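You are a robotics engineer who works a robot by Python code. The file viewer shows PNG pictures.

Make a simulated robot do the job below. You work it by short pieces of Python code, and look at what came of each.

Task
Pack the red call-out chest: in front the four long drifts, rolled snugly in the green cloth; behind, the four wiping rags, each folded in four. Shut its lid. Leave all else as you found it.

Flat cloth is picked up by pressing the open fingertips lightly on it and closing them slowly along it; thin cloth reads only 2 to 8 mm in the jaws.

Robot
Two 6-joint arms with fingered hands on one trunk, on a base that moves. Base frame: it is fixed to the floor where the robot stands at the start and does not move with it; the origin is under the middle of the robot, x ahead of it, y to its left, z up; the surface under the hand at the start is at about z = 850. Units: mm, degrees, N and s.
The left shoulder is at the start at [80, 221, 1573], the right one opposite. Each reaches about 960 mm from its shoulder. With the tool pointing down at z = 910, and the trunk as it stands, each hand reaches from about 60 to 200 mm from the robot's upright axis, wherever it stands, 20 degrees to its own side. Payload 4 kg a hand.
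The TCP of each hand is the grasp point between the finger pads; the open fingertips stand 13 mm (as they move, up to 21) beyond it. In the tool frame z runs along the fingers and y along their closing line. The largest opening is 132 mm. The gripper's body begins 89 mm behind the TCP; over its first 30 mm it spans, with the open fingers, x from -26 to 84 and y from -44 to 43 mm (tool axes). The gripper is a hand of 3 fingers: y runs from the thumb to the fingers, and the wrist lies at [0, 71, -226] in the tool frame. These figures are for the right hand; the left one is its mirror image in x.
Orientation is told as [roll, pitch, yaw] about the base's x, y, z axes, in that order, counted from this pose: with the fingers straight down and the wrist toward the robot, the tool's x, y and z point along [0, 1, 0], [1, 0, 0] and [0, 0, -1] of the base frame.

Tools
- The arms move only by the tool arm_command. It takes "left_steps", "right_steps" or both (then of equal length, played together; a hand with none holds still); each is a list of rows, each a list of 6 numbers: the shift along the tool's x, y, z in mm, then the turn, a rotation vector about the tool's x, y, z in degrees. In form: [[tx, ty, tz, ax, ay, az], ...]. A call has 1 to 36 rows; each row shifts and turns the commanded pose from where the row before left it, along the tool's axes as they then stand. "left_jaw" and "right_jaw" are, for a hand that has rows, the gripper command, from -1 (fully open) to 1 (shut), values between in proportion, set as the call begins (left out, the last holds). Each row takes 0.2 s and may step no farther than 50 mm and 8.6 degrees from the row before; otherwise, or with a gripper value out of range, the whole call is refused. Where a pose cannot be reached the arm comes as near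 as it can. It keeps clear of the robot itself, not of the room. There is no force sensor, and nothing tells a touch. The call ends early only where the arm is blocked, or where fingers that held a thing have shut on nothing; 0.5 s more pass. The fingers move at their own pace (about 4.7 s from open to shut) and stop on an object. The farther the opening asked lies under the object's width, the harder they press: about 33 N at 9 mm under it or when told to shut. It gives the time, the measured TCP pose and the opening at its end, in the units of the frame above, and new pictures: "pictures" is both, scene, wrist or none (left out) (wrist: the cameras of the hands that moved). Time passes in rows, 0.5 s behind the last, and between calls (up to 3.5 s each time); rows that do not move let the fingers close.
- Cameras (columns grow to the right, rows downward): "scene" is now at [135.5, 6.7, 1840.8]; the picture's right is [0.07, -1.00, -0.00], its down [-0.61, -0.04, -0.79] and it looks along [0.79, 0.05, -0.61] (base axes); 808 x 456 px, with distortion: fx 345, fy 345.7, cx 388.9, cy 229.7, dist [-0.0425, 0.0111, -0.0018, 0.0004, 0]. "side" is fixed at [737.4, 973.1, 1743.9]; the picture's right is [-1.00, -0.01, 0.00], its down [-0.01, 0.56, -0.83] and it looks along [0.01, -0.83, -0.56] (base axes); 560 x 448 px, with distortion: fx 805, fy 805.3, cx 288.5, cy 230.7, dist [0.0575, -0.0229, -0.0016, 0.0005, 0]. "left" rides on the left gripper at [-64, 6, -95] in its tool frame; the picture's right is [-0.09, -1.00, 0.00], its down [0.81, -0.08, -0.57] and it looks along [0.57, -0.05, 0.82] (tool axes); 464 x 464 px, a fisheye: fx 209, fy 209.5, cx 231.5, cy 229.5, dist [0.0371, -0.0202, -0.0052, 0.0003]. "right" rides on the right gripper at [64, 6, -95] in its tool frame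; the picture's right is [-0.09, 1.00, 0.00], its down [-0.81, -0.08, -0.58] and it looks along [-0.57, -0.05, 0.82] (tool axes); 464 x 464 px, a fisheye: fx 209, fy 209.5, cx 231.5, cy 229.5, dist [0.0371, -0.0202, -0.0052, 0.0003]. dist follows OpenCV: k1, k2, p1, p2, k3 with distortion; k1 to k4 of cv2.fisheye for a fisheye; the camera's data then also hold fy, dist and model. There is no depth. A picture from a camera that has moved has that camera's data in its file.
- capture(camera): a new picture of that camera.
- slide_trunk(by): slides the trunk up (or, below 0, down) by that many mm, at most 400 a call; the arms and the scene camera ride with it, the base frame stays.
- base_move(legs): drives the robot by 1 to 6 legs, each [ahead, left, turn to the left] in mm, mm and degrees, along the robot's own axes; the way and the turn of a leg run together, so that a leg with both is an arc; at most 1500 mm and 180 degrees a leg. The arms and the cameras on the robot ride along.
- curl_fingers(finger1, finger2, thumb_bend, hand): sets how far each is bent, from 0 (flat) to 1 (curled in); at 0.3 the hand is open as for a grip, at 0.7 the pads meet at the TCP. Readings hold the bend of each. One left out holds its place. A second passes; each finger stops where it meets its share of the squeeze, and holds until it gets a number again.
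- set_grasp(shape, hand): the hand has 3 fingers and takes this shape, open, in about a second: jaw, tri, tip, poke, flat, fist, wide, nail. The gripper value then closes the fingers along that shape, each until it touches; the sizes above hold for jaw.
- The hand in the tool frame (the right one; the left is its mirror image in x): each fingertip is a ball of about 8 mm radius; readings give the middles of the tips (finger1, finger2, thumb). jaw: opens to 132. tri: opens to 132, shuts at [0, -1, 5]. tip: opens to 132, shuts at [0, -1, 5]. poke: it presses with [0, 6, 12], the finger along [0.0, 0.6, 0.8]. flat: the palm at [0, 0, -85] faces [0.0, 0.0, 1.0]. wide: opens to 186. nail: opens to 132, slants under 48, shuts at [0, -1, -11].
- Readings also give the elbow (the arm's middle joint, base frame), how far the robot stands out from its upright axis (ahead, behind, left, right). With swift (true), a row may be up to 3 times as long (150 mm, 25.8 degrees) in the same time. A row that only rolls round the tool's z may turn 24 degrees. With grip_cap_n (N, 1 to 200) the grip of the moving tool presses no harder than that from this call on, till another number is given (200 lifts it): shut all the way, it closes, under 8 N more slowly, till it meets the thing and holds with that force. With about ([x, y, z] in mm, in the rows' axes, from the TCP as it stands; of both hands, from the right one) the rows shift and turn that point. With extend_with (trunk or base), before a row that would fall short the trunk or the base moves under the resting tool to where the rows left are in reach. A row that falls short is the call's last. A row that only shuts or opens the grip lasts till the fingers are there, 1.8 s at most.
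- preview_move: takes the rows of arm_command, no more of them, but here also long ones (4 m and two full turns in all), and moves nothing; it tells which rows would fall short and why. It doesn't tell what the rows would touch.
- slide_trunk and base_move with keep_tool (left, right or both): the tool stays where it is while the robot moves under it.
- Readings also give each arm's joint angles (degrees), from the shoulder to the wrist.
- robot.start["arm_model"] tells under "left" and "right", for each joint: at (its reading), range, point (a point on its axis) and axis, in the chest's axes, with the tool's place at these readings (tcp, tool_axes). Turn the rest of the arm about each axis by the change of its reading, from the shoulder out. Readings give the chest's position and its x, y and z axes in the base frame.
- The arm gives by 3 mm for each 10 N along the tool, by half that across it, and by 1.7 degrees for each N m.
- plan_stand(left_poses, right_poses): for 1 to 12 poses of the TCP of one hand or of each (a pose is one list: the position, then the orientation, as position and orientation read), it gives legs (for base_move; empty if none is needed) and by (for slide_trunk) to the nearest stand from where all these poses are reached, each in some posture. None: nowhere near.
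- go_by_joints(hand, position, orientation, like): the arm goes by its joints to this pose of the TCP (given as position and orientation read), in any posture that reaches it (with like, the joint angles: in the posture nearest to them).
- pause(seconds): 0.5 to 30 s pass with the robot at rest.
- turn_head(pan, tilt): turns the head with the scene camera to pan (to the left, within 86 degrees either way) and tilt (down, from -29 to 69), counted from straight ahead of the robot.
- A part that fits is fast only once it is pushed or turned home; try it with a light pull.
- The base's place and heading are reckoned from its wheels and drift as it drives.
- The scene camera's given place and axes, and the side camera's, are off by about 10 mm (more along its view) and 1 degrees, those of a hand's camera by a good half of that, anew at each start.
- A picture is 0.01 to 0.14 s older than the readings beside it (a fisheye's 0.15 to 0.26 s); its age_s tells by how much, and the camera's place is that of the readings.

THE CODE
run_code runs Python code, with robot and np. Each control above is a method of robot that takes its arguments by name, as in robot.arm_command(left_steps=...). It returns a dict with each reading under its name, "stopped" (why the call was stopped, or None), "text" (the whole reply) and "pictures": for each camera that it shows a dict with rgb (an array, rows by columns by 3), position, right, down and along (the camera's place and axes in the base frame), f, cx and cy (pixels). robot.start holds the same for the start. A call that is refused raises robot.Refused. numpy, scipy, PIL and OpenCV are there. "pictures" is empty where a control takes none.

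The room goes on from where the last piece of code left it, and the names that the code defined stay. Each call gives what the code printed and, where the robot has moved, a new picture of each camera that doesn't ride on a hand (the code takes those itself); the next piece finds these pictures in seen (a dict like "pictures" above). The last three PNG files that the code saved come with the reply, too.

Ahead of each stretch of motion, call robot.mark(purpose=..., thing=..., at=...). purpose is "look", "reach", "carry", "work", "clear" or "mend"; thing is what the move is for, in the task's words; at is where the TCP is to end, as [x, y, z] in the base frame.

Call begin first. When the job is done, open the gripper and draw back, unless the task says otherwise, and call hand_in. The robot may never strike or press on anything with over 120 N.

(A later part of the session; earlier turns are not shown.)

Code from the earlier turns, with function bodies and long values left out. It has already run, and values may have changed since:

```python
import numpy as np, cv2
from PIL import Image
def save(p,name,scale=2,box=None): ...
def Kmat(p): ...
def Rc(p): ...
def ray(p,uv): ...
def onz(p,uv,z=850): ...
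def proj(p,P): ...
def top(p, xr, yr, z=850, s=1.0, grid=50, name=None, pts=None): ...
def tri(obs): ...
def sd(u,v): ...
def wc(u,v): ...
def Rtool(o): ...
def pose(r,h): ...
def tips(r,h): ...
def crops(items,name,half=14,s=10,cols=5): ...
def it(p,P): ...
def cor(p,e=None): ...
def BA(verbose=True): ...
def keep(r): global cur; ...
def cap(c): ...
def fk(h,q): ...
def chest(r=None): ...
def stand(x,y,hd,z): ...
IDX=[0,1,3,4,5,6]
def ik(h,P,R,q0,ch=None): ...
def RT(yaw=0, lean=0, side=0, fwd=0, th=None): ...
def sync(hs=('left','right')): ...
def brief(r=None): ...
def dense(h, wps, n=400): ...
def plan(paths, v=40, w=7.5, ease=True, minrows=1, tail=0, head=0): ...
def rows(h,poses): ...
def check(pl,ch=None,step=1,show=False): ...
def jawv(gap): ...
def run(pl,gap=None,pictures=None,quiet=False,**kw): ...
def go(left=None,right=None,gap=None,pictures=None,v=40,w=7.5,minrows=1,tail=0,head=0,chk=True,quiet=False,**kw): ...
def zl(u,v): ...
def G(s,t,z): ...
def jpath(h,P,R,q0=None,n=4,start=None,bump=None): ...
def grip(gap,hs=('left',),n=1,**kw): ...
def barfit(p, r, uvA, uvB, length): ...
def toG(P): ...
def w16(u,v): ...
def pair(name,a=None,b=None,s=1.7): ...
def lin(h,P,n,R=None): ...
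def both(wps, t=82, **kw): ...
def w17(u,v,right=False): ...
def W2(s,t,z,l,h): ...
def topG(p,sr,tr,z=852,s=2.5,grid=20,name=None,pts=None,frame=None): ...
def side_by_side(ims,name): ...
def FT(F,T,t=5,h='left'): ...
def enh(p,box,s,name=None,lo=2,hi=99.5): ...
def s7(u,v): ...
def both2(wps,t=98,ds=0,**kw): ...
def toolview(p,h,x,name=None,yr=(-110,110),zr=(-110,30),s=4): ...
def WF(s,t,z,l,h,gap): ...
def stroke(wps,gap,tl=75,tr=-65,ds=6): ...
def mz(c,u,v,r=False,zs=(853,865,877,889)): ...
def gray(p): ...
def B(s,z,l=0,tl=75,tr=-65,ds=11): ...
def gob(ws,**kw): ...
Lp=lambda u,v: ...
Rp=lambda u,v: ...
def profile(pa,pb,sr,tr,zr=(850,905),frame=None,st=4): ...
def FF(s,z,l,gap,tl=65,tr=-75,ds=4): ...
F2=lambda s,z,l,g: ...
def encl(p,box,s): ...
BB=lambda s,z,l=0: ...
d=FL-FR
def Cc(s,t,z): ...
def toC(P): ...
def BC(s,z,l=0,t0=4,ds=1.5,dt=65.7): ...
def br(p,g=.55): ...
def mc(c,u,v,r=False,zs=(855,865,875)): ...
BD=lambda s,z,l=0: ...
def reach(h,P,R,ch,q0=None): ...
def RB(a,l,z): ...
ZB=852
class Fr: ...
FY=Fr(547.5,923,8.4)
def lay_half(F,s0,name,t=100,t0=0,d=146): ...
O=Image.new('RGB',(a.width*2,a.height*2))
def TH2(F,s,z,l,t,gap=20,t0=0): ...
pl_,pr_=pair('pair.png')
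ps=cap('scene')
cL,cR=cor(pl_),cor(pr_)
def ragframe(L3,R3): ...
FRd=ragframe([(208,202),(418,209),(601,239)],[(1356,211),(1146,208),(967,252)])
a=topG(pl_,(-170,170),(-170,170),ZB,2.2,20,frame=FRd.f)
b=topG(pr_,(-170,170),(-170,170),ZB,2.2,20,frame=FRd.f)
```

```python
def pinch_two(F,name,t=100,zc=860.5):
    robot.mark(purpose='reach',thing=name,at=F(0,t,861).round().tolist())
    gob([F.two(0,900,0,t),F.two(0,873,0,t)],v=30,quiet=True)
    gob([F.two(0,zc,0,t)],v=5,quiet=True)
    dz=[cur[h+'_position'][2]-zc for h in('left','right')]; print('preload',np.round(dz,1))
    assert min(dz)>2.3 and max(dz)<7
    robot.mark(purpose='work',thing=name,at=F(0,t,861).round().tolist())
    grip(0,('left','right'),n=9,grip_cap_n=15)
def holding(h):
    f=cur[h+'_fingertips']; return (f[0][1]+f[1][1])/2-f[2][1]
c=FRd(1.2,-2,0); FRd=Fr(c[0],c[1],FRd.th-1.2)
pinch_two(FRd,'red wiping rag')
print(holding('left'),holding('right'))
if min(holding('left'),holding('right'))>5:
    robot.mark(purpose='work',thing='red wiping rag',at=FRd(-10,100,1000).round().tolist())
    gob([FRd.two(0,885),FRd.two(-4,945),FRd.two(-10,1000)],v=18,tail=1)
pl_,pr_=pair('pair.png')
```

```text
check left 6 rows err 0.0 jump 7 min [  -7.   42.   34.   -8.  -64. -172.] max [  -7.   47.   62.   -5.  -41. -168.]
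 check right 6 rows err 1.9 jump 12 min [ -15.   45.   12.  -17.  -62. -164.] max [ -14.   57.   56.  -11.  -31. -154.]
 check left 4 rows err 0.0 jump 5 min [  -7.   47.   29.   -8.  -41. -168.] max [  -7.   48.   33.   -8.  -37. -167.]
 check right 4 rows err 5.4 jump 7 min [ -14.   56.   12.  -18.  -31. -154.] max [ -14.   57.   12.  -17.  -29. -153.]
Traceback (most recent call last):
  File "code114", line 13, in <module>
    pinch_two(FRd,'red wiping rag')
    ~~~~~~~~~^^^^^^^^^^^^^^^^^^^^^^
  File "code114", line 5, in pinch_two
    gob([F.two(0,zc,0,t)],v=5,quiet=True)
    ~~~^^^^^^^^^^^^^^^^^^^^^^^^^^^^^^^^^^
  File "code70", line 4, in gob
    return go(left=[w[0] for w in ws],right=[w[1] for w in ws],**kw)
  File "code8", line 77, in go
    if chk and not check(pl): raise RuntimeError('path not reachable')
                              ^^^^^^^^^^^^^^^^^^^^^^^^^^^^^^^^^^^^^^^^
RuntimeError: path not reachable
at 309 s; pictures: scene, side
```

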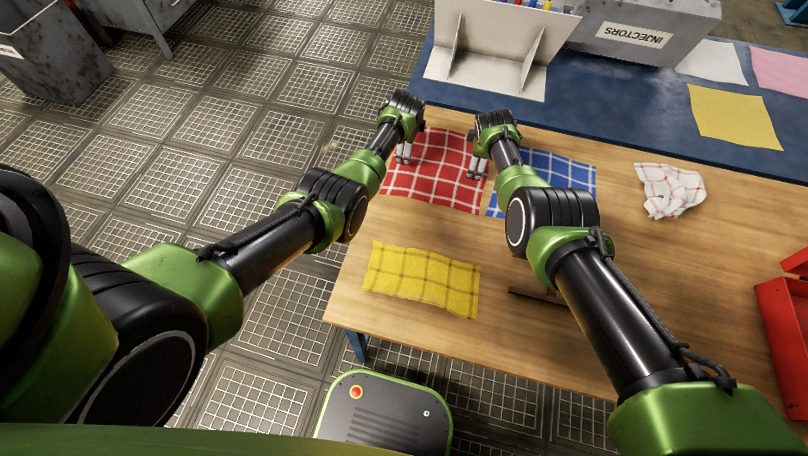

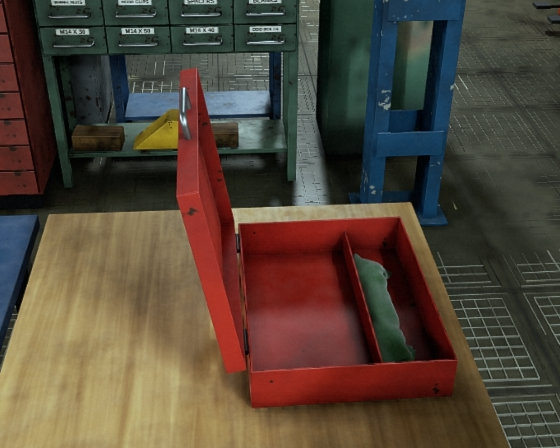

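```python
brief()
keep(robot.slide_trunk(by=-45,keep_tool='both')); sync(); brief()
def press_close(F,name,t=100,zc=860.5):
    gob([F.two(0,zc,0,t)],v=5,quiet=True)
    dz=[cur[h+'_position'][2]-zc for h in('left','right')]; print('preload',np.round(dz,1))
    assert min(dz)>2.3 and max(dz)<7
    robot.mark(purpose='work',thing=name,at=F(0,t,861).round().tolist())
    grip(0,('left','right'),n=9,grip_cap_n=15)
press_close(FRd,'red wiping rag')
print(holding('left'),holding('right'))
if min(holding('left'),holding('right'))>5:
    robot.mark(purpose='work',thing='red wiping rag',at=FRd(-10,100,1000).round().tolist())
    gob([FRd.two(0,885),FRd.two(-4,945),FRd.two(-10,1000)],v=18,tail=1)
pl_,pr_=pair('pair.png')
```

```text
t 309.4 stopped: None base [94.6, 859.4, 7.0] chest z 1422.9
  left [846.7, 1088.1, 873.5] [-0.2, 0.2, -172.8] gap 36.5 meas-cmd [ 0.7 -1.7  0.5] q [-8.0, 44.0, 38.0, -8.0, -43.0, -168.0] tips [[-11.3, 25.4, 6.2], [11.7, 27.1, 4.9], [0.1, -28.1, 4.6]]
  right [875.2, 890.0, 872.4] [-0.2, 0.1, -172.4] gap 36.4 meas-cmd [ 3.4 -1.5 -0.6] q [-14.0, 54.0, 19.0, -15.0, -35.0, -157.0] tips [[12.8, 26.7, 6.7], [-12.1, 26.2, 6.1], [-0.2, -27.7, 3.6]]
t 310.7 stopped: None base [94.7, 859.4, 7.0] chest z 1378.3
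  left [846.6, 1088.6, 874.8] [-0.2, 0.2, -172.8] gap 36.5 meas-cmd [0. 0. 0.] q [-8.0, 42.0, 50.0, -7.0, -52.0, -170.0] tips [[-11.3, 25.4, 6.2], [11.7, 27.1, 4.9], [0.1, -28.1, 4.6]]
  right [873.6, 889.1, 873.7] [-0.2, 0.2, -172.4] gap 36.4 meas-cmd [0. 0. 0.] q [-14.0, 47.0, 41.0, -11.0, -49.0, -162.0] tips [[12.8, 26.7, 6.7], [-12.1, 26.2, 6.1], [-0.2, -27.7, 3.6]]
 check left 4 rows err 0.0 jump 3 min [  -8.   44.   44.   -7.  -51. -170.] max [  -7.   44.   47.   -7.  -48. -169.]
 check right 4 rows err 0.0 jump 4 min [ -14.   49.   33.  -13.  -47. -161.] max [ -14.   50.   37.  -12.  -44. -160.]
preload [4.4 4.1]
t 316.3 stopped: None base [94.7, 859.4, 7.0] chest z 1378.5
  left [847.3, 1089.3, 865.2] [0.0, 0.1, -172.2] gap 0.0 meas-cmd [ 1.3 -0.5  4.7] q [-8.0, 43.0, 46.0, -7.0, -50.0, -169.0] tips [[-12.1, 4.7, 4.5], [12.6, 5.1, 4.9], [-0.6, -8.4, 4.0]]
  right [873.1, 892.6, 865.4] [0.0, 0.2, -172.7] gap 0.0 meas-cmd [1.3 1.1 4.9] q [-15.0, 49.0, 36.0, -13.0, -46.0, -160.0] tips [[11.7, 9.2, 5.6], [-12.1, 8.8, 4.8], [-0.6, -6.7, 5.0]]
13.3 15.7
 check left 10 rows err 0.4 jump 4 min [  -7.   43.   45.   -7.  -72. -172.] max [  -7.   44.   67.   -5.  -50. -170.]
 check right 10 rows err 0.0 jump 5 min [ -15.   47.   34.  -12.  -70. -166.] max [ -14.   50.   61.  -10.  -46. -160.]
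t 318.8 stopped: None base [94.7, 859.4, 7.0] chest z 1378.4
  left [835.9, 1088.1, 999.5] [-0.1, -0.3, -172.3] gap 0.0 meas-cmd [-0.2 -0.4 -0.5] q [-8.0, 43.0, 69.0, -6.0, -73.0, -172.0] tips [[-12.1, 4.7, 4.5], [12.6, 5.1, 4.9], [-0.6, -8.4, 4.0]]
  right [861.1, 890.6, 1000.3] [0.0, -0.1, -172.8] gap 0.0 meas-cmd [-0.7  0.4  0.3] q [-15.0, 46.0, 64.0, -10.0, -71.0, -166.0] tips [[11.7, 9.2, 5.6], [-12.1, 8.8, 4.8], [-0.6, -6.7, 5.0]]
at 320 s; pictures: scene, side, pair.png
```

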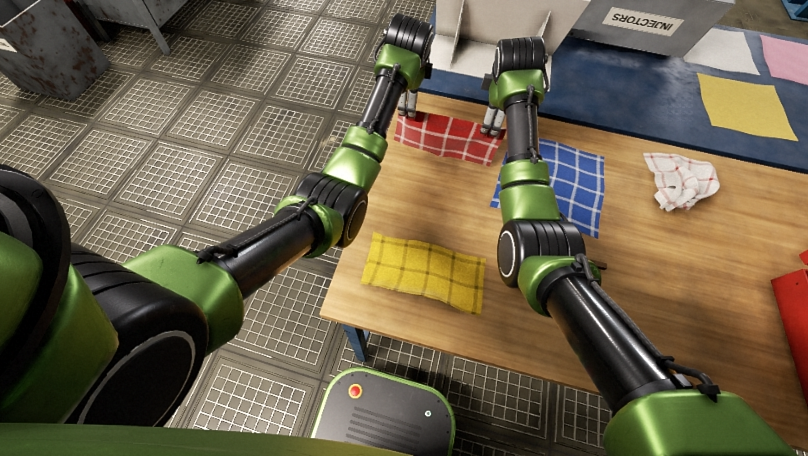

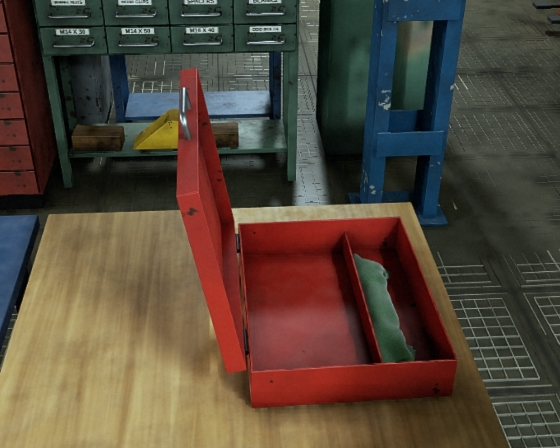

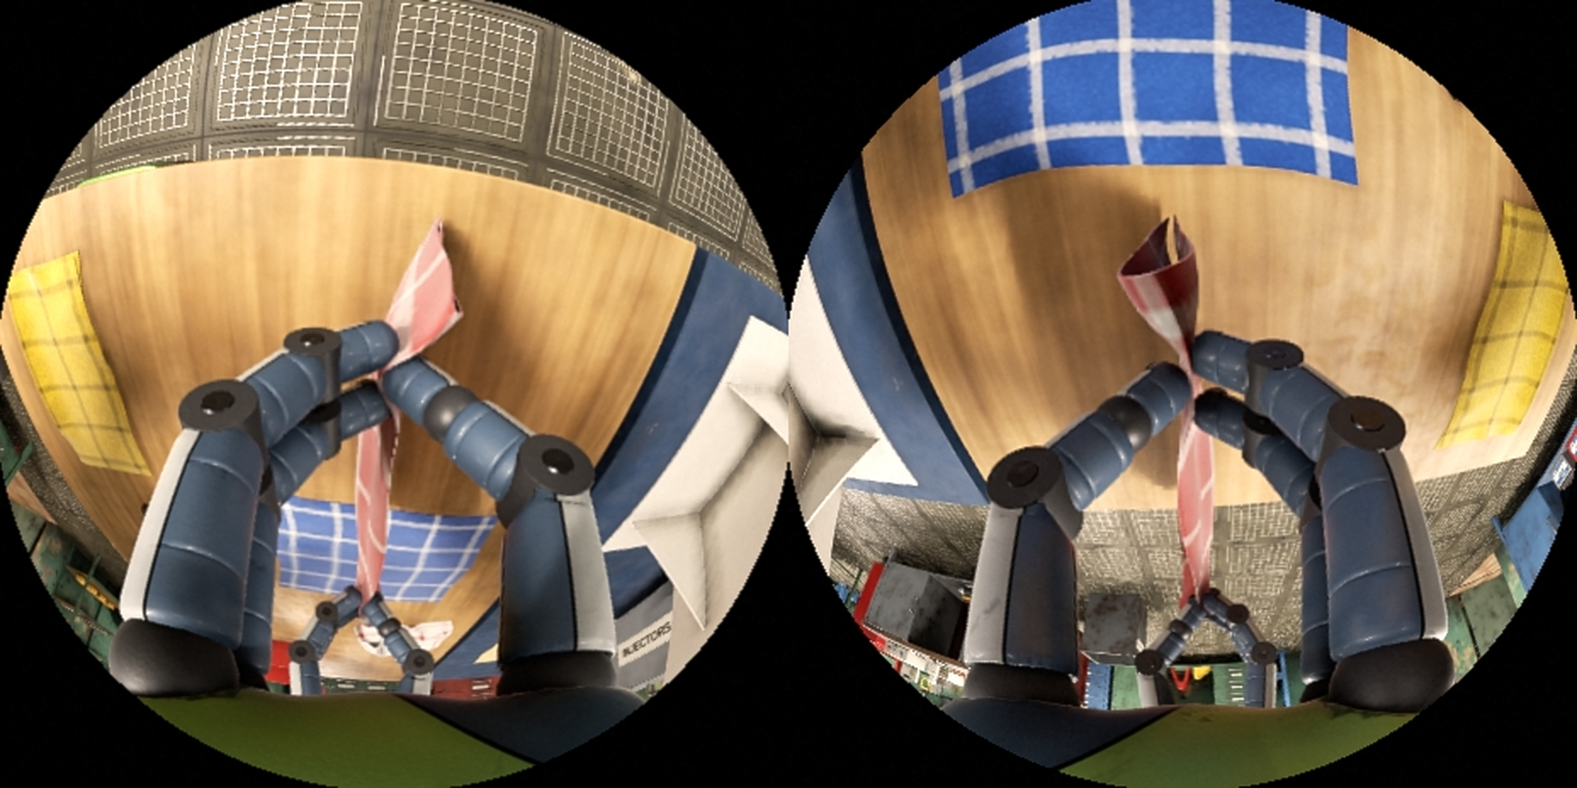

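```python
def lay_half(F,s0,name,t=100,t0=0,d=150,tp=62):
    robot.mark(purpose='work',thing=name,at=F(s0-d,t0+t,875).round().tolist())
    w=lambda s,z,l:F.two(s0+s,z,l,t,t0)
    gob([w(-14,986,2),w(-62,936,10),w(-114,891,18),w(-d,874,22)],v=16,quiet=True)
    pl={h:[w(-d+a,z,l)[i] for a,z,l in[(0,874.5,22),(0,875,22),(0,875.5,22),(-3,876,22),(-12,877,22),(-22,880,20)]] for i,h in enumerate(('left','right'))}
    run(pl,gap=22,quiet=True)
    gob([TH2(F,s0-d-2,893,8,(t+tp)/2+6,22,t0),TH2(F,s0-d+6,882,-5,tp,22,t0),TH2(F,s0-d+1,861,-10,tp,22,t0)],v=10,w=6,tail=1,quiet=True)
lay_half(FRd,-10,'red wiping rag')
robot.mark(purpose='clear',thing='red wiping rag',at=FRd(-150,100,1000).round().tolist())
gob([TH2(FRd,-158,890,-8,66,22),FRd.two(-150,985,0,130)],gap=37,v=35)
pl_,pr_=pair('pair.png'); ps=cap('scene')
a=topG(pl_,(-200,20),(-170,170),853,2.3,20,frame=FRd.f); b=topG(pr_,(-200,20),(-170,170),853,2.3,20,frame=FRd.f)
c=topG(pl_,(-130,90),(-170,170),853,2.3,20,frame=FY.f); d=topG(pr_,(-130,90),(-170,170),853,2.3,20,frame=FY.f)
O=Image.new('RGB',(a.width*2,a.height*2)); O.paste(a,(0,0)); O.paste(b,(a.width,0)); O.paste(c,(0,a.height)); O.paste(d,(a.width,a.height)); O.save('a.png')
```

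```text
check left 14 rows err 0.2 jump 4 min [ -12.    2.   70.  -16.  -72. -172.] max [  -8.   42.  103.   -6.  -45. -162.]
 check right 14 rows err 0.0 jump 4 min [ -22.    6.   64.  -27.  -70. -166.] max [ -15.   45.   98.  -10.  -47. -151.]
 check left 9 rows err 0.0 jump 8 min [ -14.    2.   87.  -14.  -78. -166.] max [ -13.   20.  106.   -7.  -53. -164.]
 check right 9 rows err 0.0 jump 7 min [ -23.    6.   81.  -23.  -77. -159.] max [ -22.   24.  102.  -11.  -55. -154.]
 check left 6 rows err 7.3 jump 5 min [ -14.   20.   90.   -8.  -85. -172.] max [  -7.   22.  103.   -6.  -79. -166.]
 check right 6 rows err 0.0 jump 5 min [ -22.   23.   84.  -11.  -85. -168.] max [ -15.   24.   99.   -9.  -78. -159.]
Traceback (most recent call last):
  File "code116", line 11, in <module>
    gob([TH2(FRd,-158,890,-8,66,22),FRd.two(-150,985,0,130)],gap=37,v=35)
    ~~~^^^^^^^^^^^^^^^^^^^^^^^^^^^^^^^^^^^^^^^^^^^^^^^^^^^^^^^^^^^^^^^^^^
  File "code70", line 4, in gob
    return go(left=[w[0] for w in ws],right=[w[1] for w in ws],**kw)
  File "code8", line 77, in go
    if chk and not check(pl): raise RuntimeError('path not reachable')
                              ^^^^^^^^^^^^^^^^^^^^^^^^^^^^^^^^^^^^^^^^
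RuntimeError: path not reachable
at 329 s; pictures: scene, side
```

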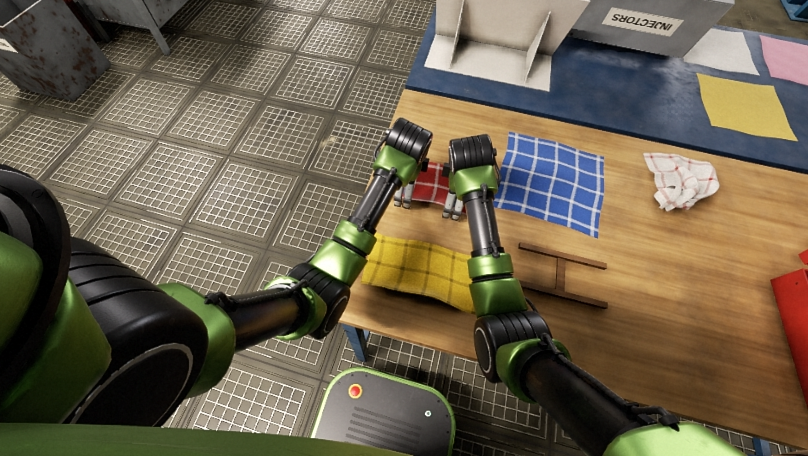

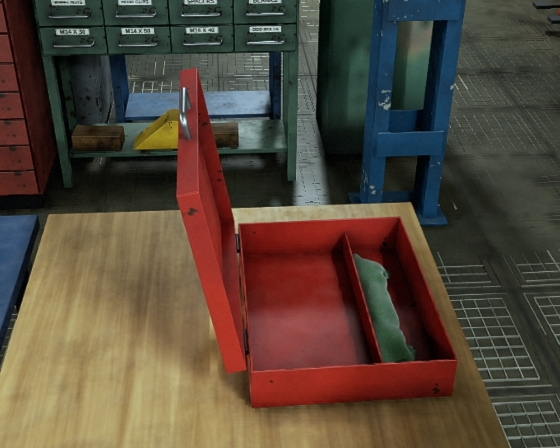

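```python
def one(F,h,s,t,z,l=0,yaw=90): return (F(s,t,z),RT(-yaw if h=='left' else yaw,l,th=F.th))
robot.mark(purpose='reach',thing='red wiping rag',at=FRd(-90,0,985).round().tolist())
go(left=[TH2(FRd,-158,892,-7,63,22)[0],one(FRd,'left',-140,50,950,0,150),one(FRd,'left',-90,0,985)],
   right=[TH2(FRd,-158,892,-7,63,22)[1],one(FRd,'right',-220,-160,960,0,150),one(FY,'right',-30,-230,985)],gap=37,v=35)
pl_,pr_=pair('pair.png'); ps=cap('scene')
a=topG(pl_,(-200,20),(-170,170),853,2.3,20,frame=FRd.f); b=topG(ps,(-200,20),(-170,170),853,2.3,20,frame=FRd.f)
c=topG(ps,(-130,90),(-170,170),853,2.3,20,frame=FY.f); d=topG(pr_,(-130,90),(-170,170),853,2.3,20,frame=FY.f)
O=Image.new('RGB',(a.width*2,a.height*2)); O.paste(a,(0,0)); O.paste(b,(a.width,0)); O.paste(c,(0,a.height)); O.paste(d,(a.width,a.height)); O.save('a.png')
```

```text
check left 14 rows err 0.0 jump 8 min [ -22.   20.   52.  -42. -114. -166.] max [-14.  51.  94.  -8. -79. -80.]
 check right 14 rows err 31.0 jump 6 min [ -23.    1.   85.  -49. -116. -159.] max [ -12.   24.  129.  -11.  -79. -111.]
Traceback (most recent call last):
  File "code117", line 4, in <module>
    go(left=[TH2(FRd,-158,892,-7,63,22)[0],one(FRd,'left',-140,50,950,0,150),one(FRd,'left',-90,0,985)],
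    ~~^^^^^^^^^^^^^^^^^^^^^^^^^^^^^^^^^^^^^^^^^^^^^^^^^^^^^^^^^^^^^^^^^^^^^^^^^^^^^^^^^^^^^^^^^^^^^^^^^^
  File "code8", line 77, in go
    if chk and not check(pl): raise RuntimeError('path not reachable')
                              ^^^^^^^^^^^^^^^^^^^^^^^^^^^^^^^^^^^^^^^^
RuntimeError: path not reachable
at 329 s; pictures: none, as the robot has not moved
```

```python
q0L=np.array([-20,20,0,90,-35,-100,-85.]); q0R=np.array([-20,20,0,90,-35,-100,-85.])
for zc in (1378,1450,1520,1580):
    ch=stand(0,0,0,zc); print('trunk',zc)
    for x,y in ((420,0),(420,150),(520,100),(620,0),(620,200),(680,-30),(680,150)):
        o=[]
        for z,l in((860,0),(875,22),(1000,0),(1070,0)):
            q,e,el,wr=ik('left',[x,y,z],RT(-90,l,th=0),q0L,ch); o.append('z%d e%.0f j4 %.0f j6 %.0f'%(z,e,q[3],q[5]))
        print('  ',x,y,' | '.join(o))
```

```text
trunk 1378
   420 0 z860 e41 j4 103 j6 -116 | z875 e73 j4 94 j6 -116 | z1000 e92 j4 125 j6 -116 | z1070 e114 j4 130 j6 -116
   420 150 z860 e10 j4 112 j6 -116 | z875 e32 j4 106 j6 -116 | z1000 e60 j4 134 j6 -116 | z1070 e83 j4 140 j6 -116
   520 100 z860 e3 j4 90 j6 -116 | z875 e21 j4 81 j6 -116 | z1000 e54 j4 112 j6 -116 | z1070 e74 j4 118 j6 -116
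   620 0 z860 e0 j4 52 j6 -109 | z875 e4 j4 12 j6 -107 | z1000 e36 j4 74 j6 -116 | z1070 e58 j4 82 j6 -116
   620 200 z860 e0 j4 74 j6 -104 | z875 e0 j4 64 j6 -107 | z1000 e10 j4 90 j6 -116 | z1070 e32 j4 97 j6 -116
   680 -30 z860 e11 j4 12 j6 -91 | z875 e40 j4 12 j6 -99 | z1000 e0 j4 42 j6 -115 | z1070 e19 j4 29 j6 -116
   680 150 z860 e0 j4 50 j6 -99 | z875 e0 j4 28 j6 -102 | z1000 e0 j4 69 j6 -115 | z1070 e20 j4 75 j6 -116
trunk 1450
   420 0 z860 e11 j4 88 j6 -116 | z875 e49 j4 77 j6 -116 | z1000 e67 j4 115 j6 -116 | z1070 e91 j4 125 j6 -116
   420 150 z860 e0 j4 101 j6 -111 | z875 e13 j4 92 j6 -116 | z1000 e35 j4 124 j6 -116 | z1070 e59 j4 133 j6 -116
   520 100 z860 e0 j4 79 j6 -108 | z875 e0 j4 64 j6 -116 | z1000 e29 j4 102 j6 -116 | z1070 e53 j4 112 j6 -116
   620 0 z860 e0 j4 29 j6 -95 | z875 e25 j4 12 j6 -98 | z1000 e5 j4 63 j6 -116 | z1070 e35 j4 74 j6 -116
   620 200 z860 e0 j4 61 j6 -95 | z875 e0 j4 47 j6 -100 | z1000 e0 j4 82 j6 -112 | z1070 e9 j4 90 j6 -116
   680 -30 z860 e31 j4 12 j6 -81 | z875 e59 j4 12 j6 -90 | z1000 e0 j4 26 j6 -104 | z1070 e0 j4 42 j6 -115
   680 150 z860 e0 j4 27 j6 -86 | z875 e17 j4 12 j6 -90 | z1000 e0 j4 62 j6 -108 | z1070 e0 j4 69 j6 -115
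trunk 1520
   420 0 z860 e0 j4 72 j6 -110 | z875 e12 j4 46 j6 -116 | z1000 e41 j4 103 j6 -116 | z1070 e67 j4 115 j6 -116
   420 150 z860 e0 j4 88 j6 -102 | z875 e0 j4 75 j6 -114 | z1000 e10 j4 112 j6 -116 | z1070 e35 j4 124 j6 -116
   520 100 z860 e0 j4 65 j6 -98 | z875 e0 j4 44 j6 -107 | z1000 e2 j4 90 j6 -116 | z1070 e29 j4 102 j6 -116
   620 0 z860 e19 j4 12 j6 -79 | z875 e48 j4 12 j6 -89 | z1000 e0 j4 51 j6 -109 | z1070 e5 j4 63 j6 -116
   620 200 z860 e0 j4 41 j6 -83 | z875 e6 j4 12 j6 -87 | z1000 e0 j4 73 j6 -104 | z1070 e0 j4 82 j6 -112
   680 -30 z860 e56 j4 12 j6 -71 | z875 e83 j4 12 j6 -81 | z1000 e12 j4 12 j6 -91 | z1070 e0 j4 26 j6 -104
   680 150 z860 e21 j4 12 j6 -70 | z875 e41 j4 12 j6 -81 | z1000 e0 j4 50 j6 -99 | z1070 e0 j4 62 j6 -108
trunk 1580
   420 0 z860 e0 j4 57 j6 -99 | z875 e2 j4 12 j6 -101 | z1000 e16 j4 90 j6 -116 | z1070 e45 j4 105 j6 -116
   420 150 z860 e0 j4 75 j6 -93 | z875 e0 j4 59 j6 -106 | z1000 e0 j4 102 j6 -112 | z1070 e13 j4 114 j6 -116
   520 100 z860 e0 j4 47 j6 -88 | z875 e8 j4 12 j6 -91 | z1000 e0 j4 81 j6 -110 | z1070 e6 j4 92 j6 -116
   620 0 z860 e44 j4 12 j6 -69 | z875 e72 j4 12 j6 -80 | z1000 e0 j4 34 j6 -98 | z1070 e0 j4 53 j6 -110
   620 200 z860 e11 j4 12 j6 -66 | z875 e31 j4 12 j6 -78 | z1000 e0 j4 63 j6 -96 | z1070 e0 j4 75 j6 -105
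   680 -30 z860 e81 j4 12 j6 -63 | z875 e106 j4 12 j6 -73 | z1000 e28 j4 12 j6 -83 | z1070 e9 j4 12 j6 -92
   680 150 z860 e47 j4 12 j6 -61 | z875 e66 j4 12 j6 -72 | z1000 e0 j4 32 j6 -88 | z1070 e0 j4 52 j6 -100
at 329 s; pictures: none, as the robot has not moved
```

```python
for s in(-90,-95,-100):
    for z in(860,960,1000):
        q,e,el,wr=ik('left',*one(FRd,'left',s,-2,z),q0L); print(s,z,round(e,1),q[IDX].round())
robot.mark(purpose='reach',thing='red wiping rag',at=FRd(-95,0,960).round().tolist())
go(left=[TH2(FRd,-158,892,-7,63,22)[0],one(FRd,'left',-140,50,940,0,150),one(FRd,'left',-95,0,960)],
   right=[TH2(FRd,-158,892,-7,63,22)[1],one(FRd,'right',-200,-170,950,0,170),one(FY,'right',60,-240,965,0,150)],gap=37,v=35)
pl_,pr_=pair('pair.png'); ps=cap('scene')
a=topG(pl_,(-200,20),(-170,170),853,2.3,20,frame=FRd.f); b=topG(ps,(-200,20),(-170,170),853,2.3,20,frame=FRd.f)
c=topG(ps,(-130,90),(-170,170),853,2.3,20,frame=FY.f); d=topG(pl_,(-130,90),(-170,170),853,2.3,20,frame=FY.f)
O=Image.new('RGB',(a.width*2,a.height*2)); O.paste(a,(0,0)); O.paste(b,(a.width,0)); O.paste(c,(0,a.height)); O.paste(d,(a.width,a.height)); O.save('a.png')
```

```text
-90 860 0.0 [-23.  59.  15. -36. -92. -62.]
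-90 960 0.0 [ -23.   51.   48.  -39. -111.  -78.]
-90 1000 0.0 [ -23.   52.   53.  -41. -116.  -82.]
-95 860 0.0 [-23.  54.  25. -36. -96. -65.]
-95 960 0.0 [ -23.   50.   50.  -40. -112.  -78.]
-95 1000 1.2 [ -23.   51.   55.  -41. -116.  -82.]
-100 860 0.0 [-23.  51.  30. -37. -98. -66.]
-100 960 0.0 [ -23.   49.   52.  -40. -113.  -79.]
-100 1000 4.5 [ -23.   50.   56.  -42. -116.  -83.]
 check left 14 rows err 0.0 jump 8 min [ -23.   20.   51.  -42. -112. -166.] max [-14.  49.  94.  -8. -80. -78.]
 check right 14 rows err 0.0 jump 6 min [ -22.    8.   85.  -20.  -92. -161.] max [  -4.   24.  119.  -11.  -79. -155.]
t 332.9 stopped: None base [94.7, 859.4, 7.0] chest z 1378.4
  left [765.6, 977.5, 959.3] [-0.2, -0.1, -82.2] gap 37.2 meas-cmd [ 0.9 -0.9 -0.7] q [-23.0, 49.0, 52.0, -40.0, -114.0, -79.0] tips [[-12.6, 26.1, 4.4], [11.5, 26.1, 5.5], [0.3, -27.7, 4.5]]
  right [640.2, 695.0, 966.1] [0.1, 0.2, 158.2] gap 35.8 meas-cmd [-1.7  0.7  1.1] q [-5.0, 7.0, 121.0, -21.0, -93.0, -154.0] tips [[12.0, 26.4, 6.0], [-12.3, 27.5, 5.7], [-0.2, -27.2, 4.3]]
at 333 s; pictures: scene, side, pair.png, a.png
```

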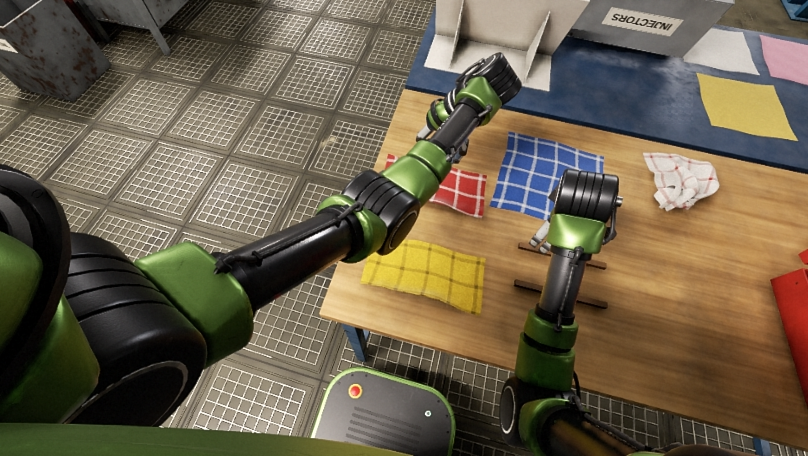

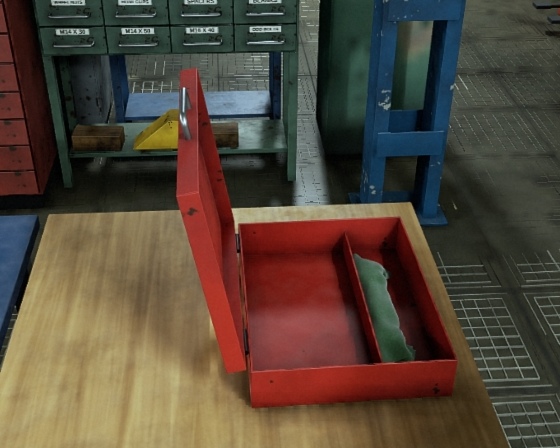

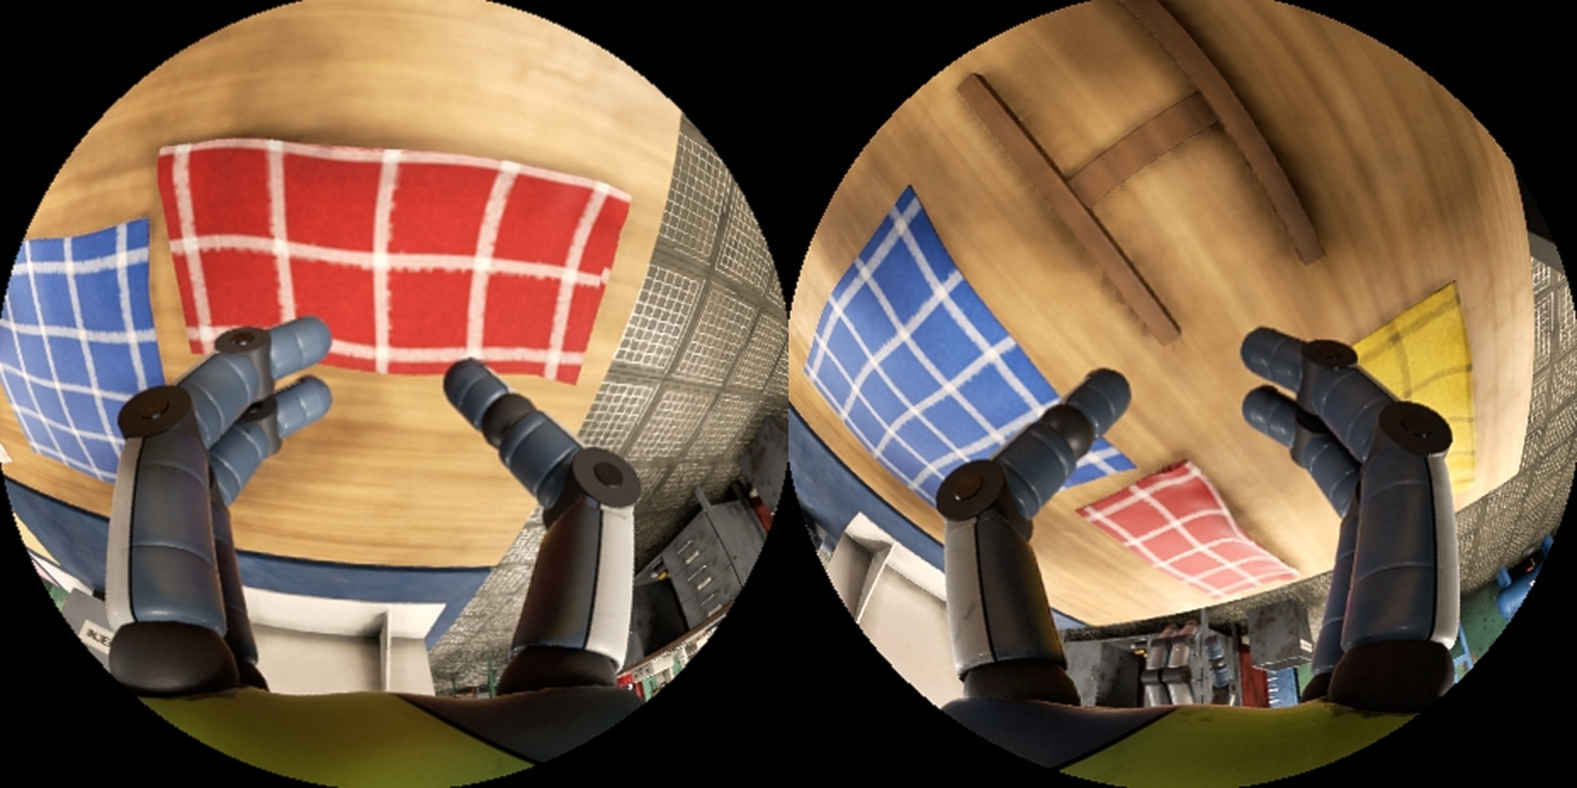

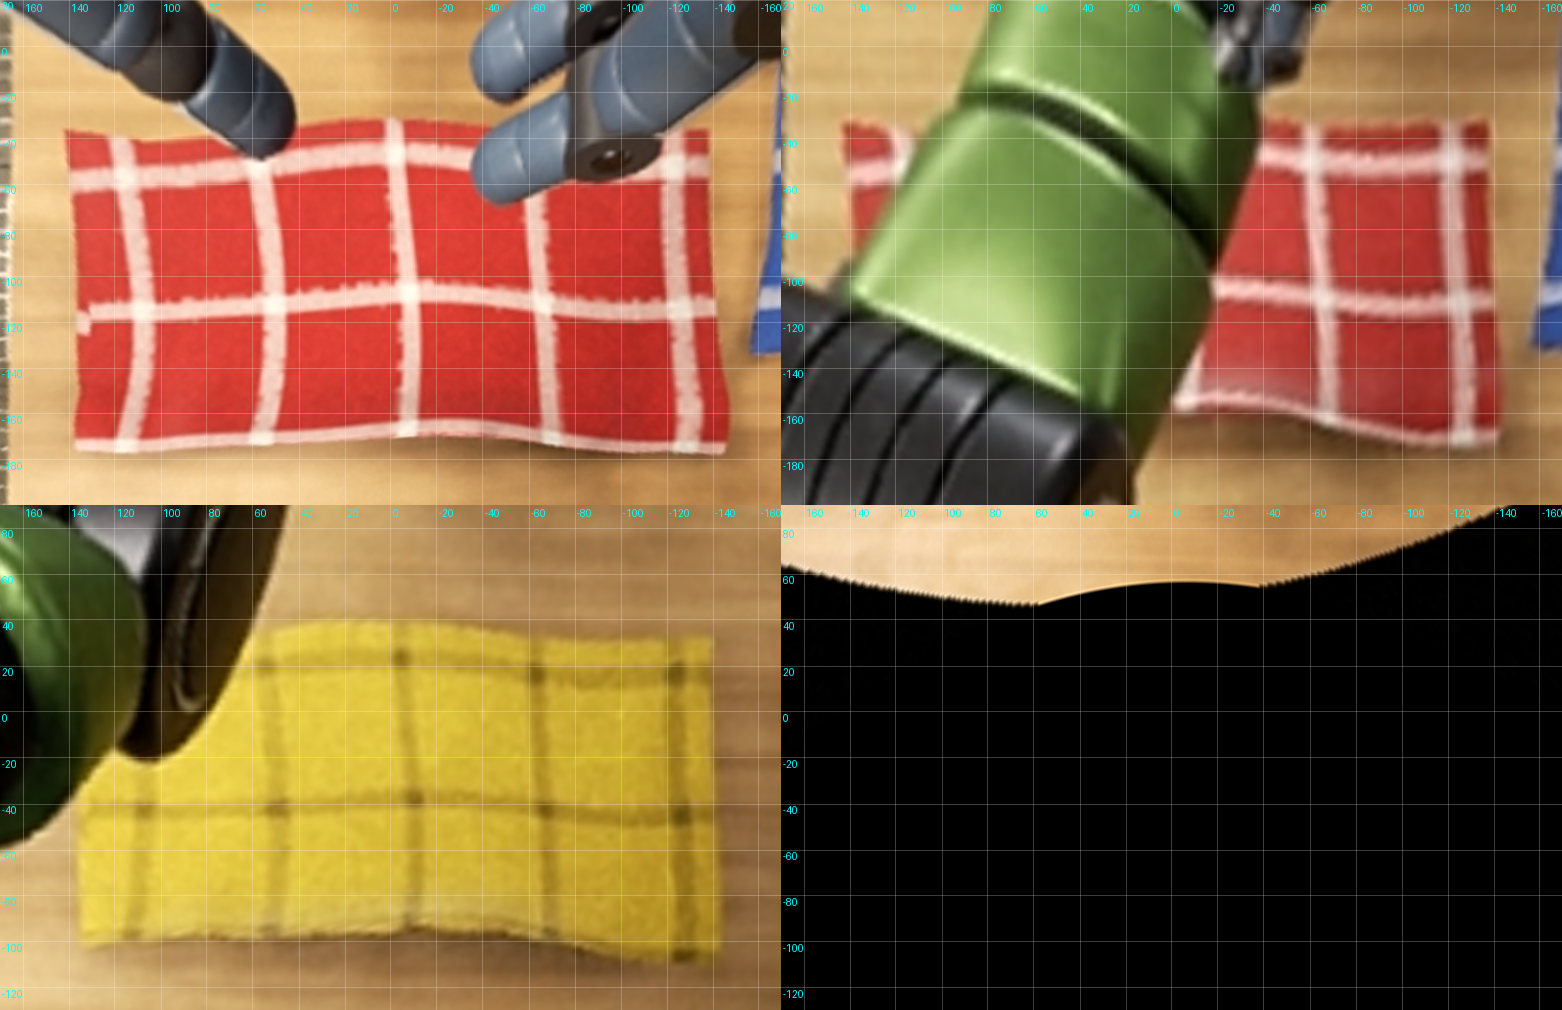

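```python
def pinch_one(F,h,s,t,name,zc=861):
    robot.mark(purpose='reach',thing=name,at=F(s,t,861).round().tolist())
    go(**{h:[one(F,h,s,t,900),one(F,h,s,t,874)]},v=25,quiet=True)
    go(**{h:[one(F,h,s,t,zc)]},v=5,quiet=True)
    dz=cur[h+'_position'][2]-zc; print('preload',round(dz,1),F.to(pose(cur,h)[0]).round(1)); assert 2.3<dz<7.5
    robot.mark(purpose='work',thing=name,at=F(s,t,861).round().tolist())
    grip(0,(h,),n=9,grip_cap_n=15)
    print('hold',holding(h))
pinch_one(FRd,'left',-104,-2,'red wiping rag')
p1=cap('left')
robot.mark(purpose='work',thing='red wiping rag',at=FRd(-100,25,1005).round().tolist())
go(left=[one(FRd,'left',-104,-2,885),one(FRd,'left',-102,4,950),one(FRd,'left',-100,25,1005,0,98)],v=18,tail=2)
robot.pause(seconds=.5)
p2=cap('left'); pair('pair.png',p1,p2); pr_=cap('right'); ps=cap('scene')
save(pr_,'R.png',4,(120,230,380,440))
```

```text
check left 5 rows err 0.0 jump 5 min [ -23.   47.   38.  -39. -112.  -78.] max [ -23.   49.   50.  -37. -102.  -69.]
 check left 4 rows err 0.0 jump 3 min [ -23.   49.   34.  -37. -102.  -69.] max [ -23.   50.   37.  -37. -100.  -67.]
preload 4.2 [-102.9   -3.2  865.2]
t 340.3 stopped: None base [94.7, 859.3, 7.0] chest z 1378.5
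  left [757.8, 974.5, 864.7] [0.1, 0.2, -82.2] gap 4.8 meas-cmd [ 1.8 -0.8  3.7] q [-23.0, 49.0, 36.0, -37.0, -101.0, -68.0] tips [[-12.2, -0.7, 4.0], [12.8, -1.4, 3.4], [-0.1, -15.8, 2.3]]
  right [639.7, 695.4, 966.2] [0.1, 0.2, 158.2] gap 35.8 meas-cmd [-2.2  1.1  1.2] q [-5.0, 7.0, 121.0, -21.0, -93.0, -154.0] tips [[12.0, 26.4, 6.0], [-12.3, 27.5, 5.7], [-0.2, -27.2, 4.3]]
hold 14.75
 check left 12 rows err 0.0 jump 5 min [ -23.   46.   36.  -43. -114.  -94.] max [ -21.   49.   64.  -37. -101.  -68.]
t 342.8 stopped: None base [94.6, 859.4, 7.0] chest z 1378.4
  left [757.4, 1002.0, 1004.6] [-0.2, -0.2, -90.2] gap 4.3 meas-cmd [ 0.9 -0.6 -0.4] q [-21.0, 45.0, 66.0, -43.0, -115.0, -94.0] tips [[-12.0, -0.8, 2.6], [12.8, -1.4, 3.4], [-0.1, -15.8, 2.3]]
  right [640.1, 695.5, 965.9] [0.1, 0.2, 158.2] gap 35.8 meas-cmd [-1.8  1.2  0.9] q [-5.0, 7.0, 121.0, -21.0, -93.0, -154.0] tips [[12.0, 26.4, 6.0], [-12.3, 27.5, 5.7], [-0.2, -27.2, 4.3]]
at 344 s; pictures: scene, side, pair.png, R.png
```

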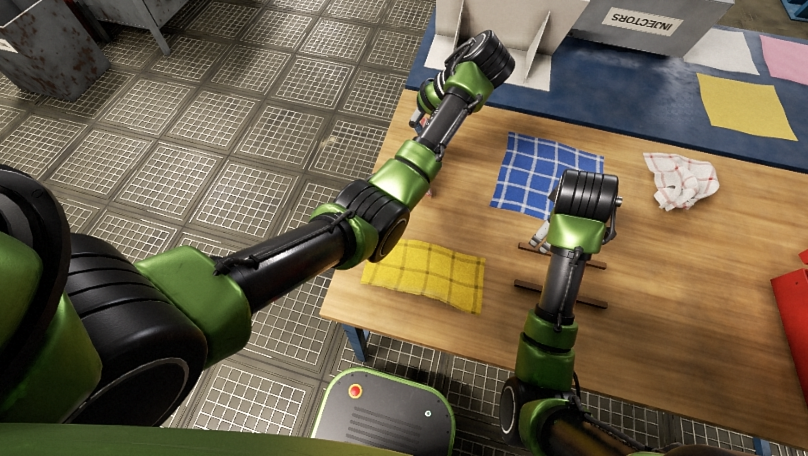

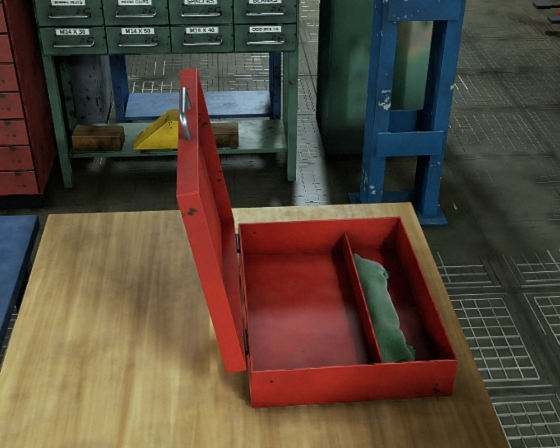

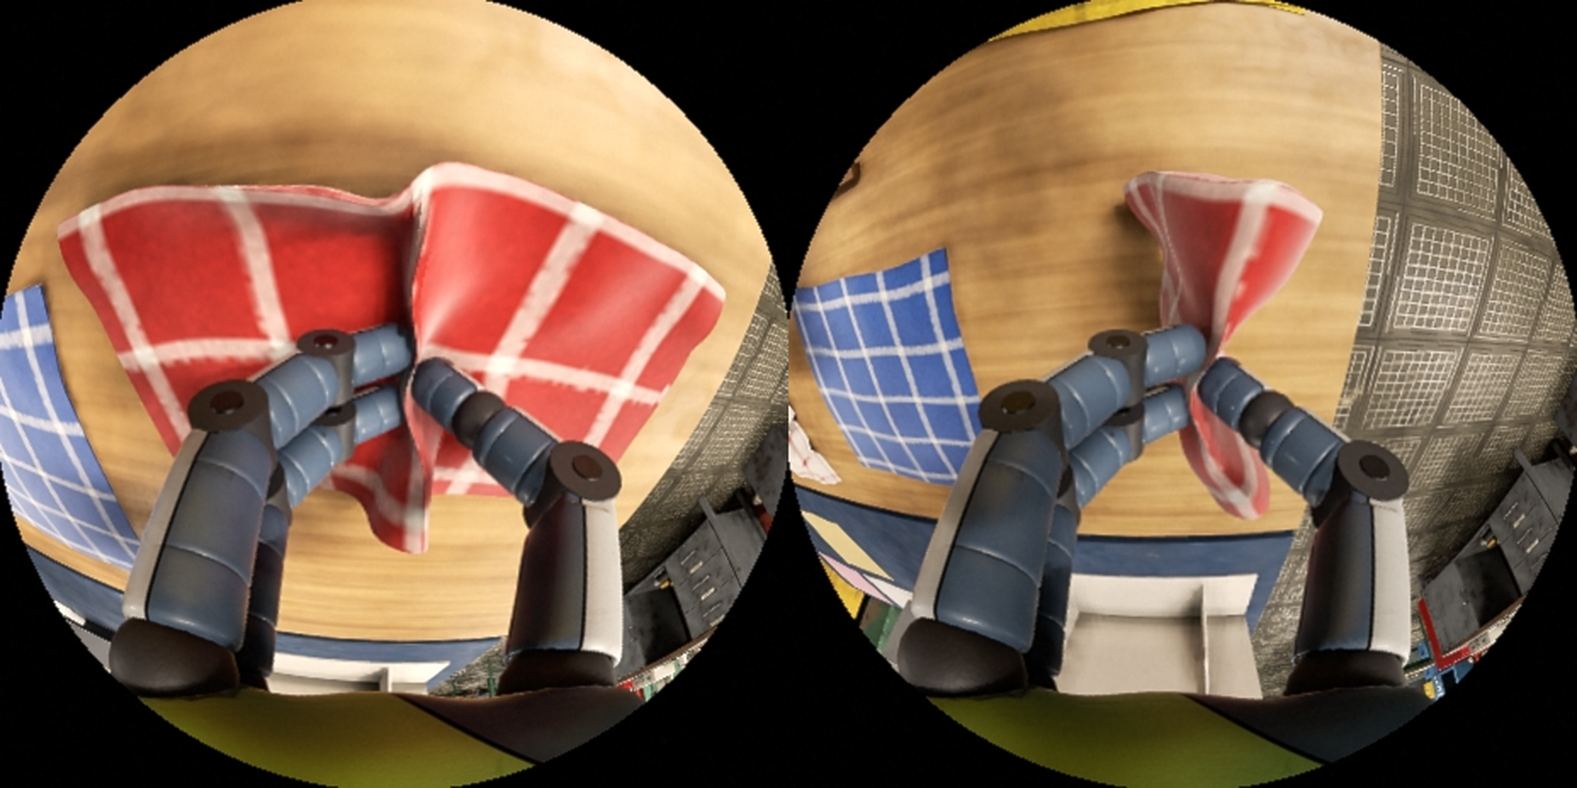

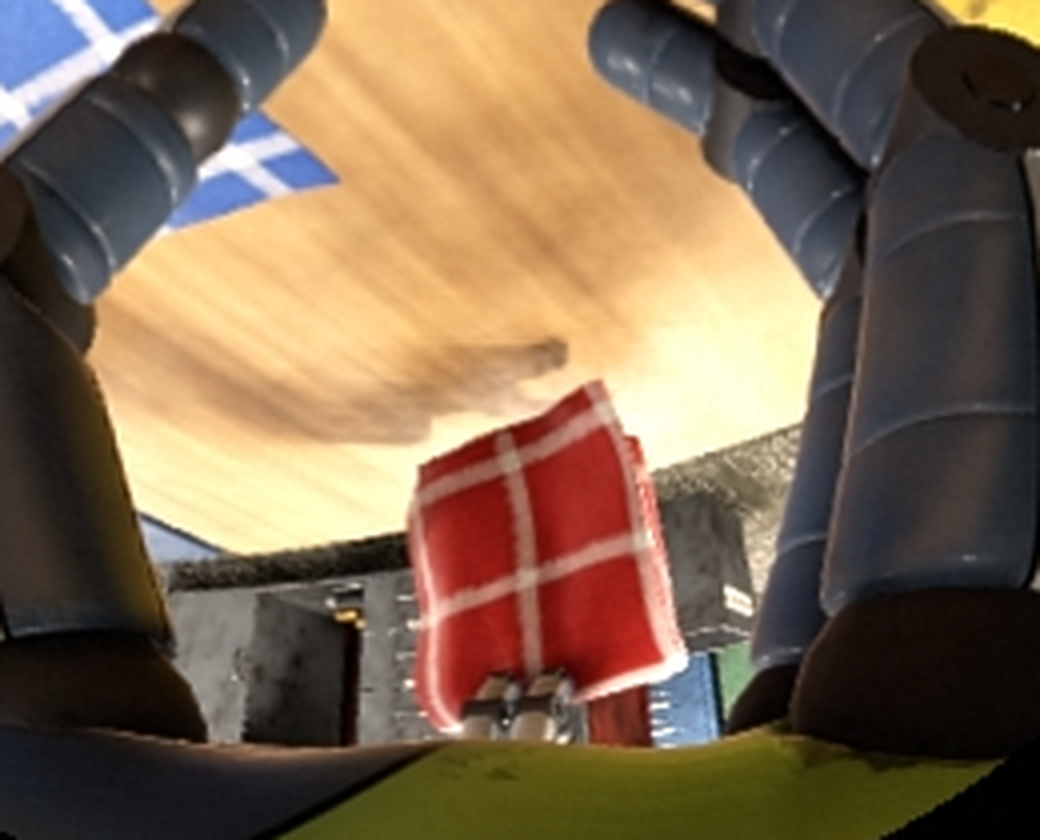

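```python
ps=cap('scene'); pl_=cap('left'); pr_=cap('right'); pd=cap('side')
save(ps,'a_scene.png',2); save(pd,'a_side.png',2)
print(cur['text'])
```

```text
time: 342.8
left_position: [757.4, 1002.0, 1004.6]
left_orientation: [-0.2, -0.2, -90.2]
left_finger_gap: 4.3
left_shape: jaw
left_bend: [0.74, 0.73, 0.64]
left_fingertips: [[-12.0, -0.8, 2.6], [12.8, -1.4, 3.4], [-0.1, -15.8, 2.3]]
left_joint angles: [-21.1, 45.4, 0.0, 66.1, -43.4, -115.2, -93.9]
left_elbow: [432.0, 1014.0, 1142.0]
right_position: [640.1, 695.5, 965.9]
right_orientation: [0.1, 0.2, 158.2]
right_finger_gap: 35.8
right_shape: jaw
right_bend: [0.59, 0.58, 0.59]
right_fingertips: [[12.0, 26.4, 6.0], [-12.3, 27.5, 5.7], [-0.2, -27.2, 4.3]]
right_joint angles: [-4.6, 7.3, 0.0, 120.8, -20.8, -92.6, -154.4]
right_elbow: [284.0, 664.0, 1011.0]
left joints allow a turn about the tool's z of: [90.0, 0.0]
trunk travel left (down, up): [-631.0, 209.0]
robot x, y, heading: [94.6, 859.4, 7.0]
stands out: [710.0, 290.0, 310.0, 300.0]
chest position: [98.5, 856.7, 1378.4]
chest axes: [[0.9928, 0.1197, -0.003], [-0.1197, 0.9928, 0.0005], [0.003, -0.0002, 1.0]]
head pan, tilt: [15.0, 62.0]
at 344 s; pictures: a_scene.png, a_side.png
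```

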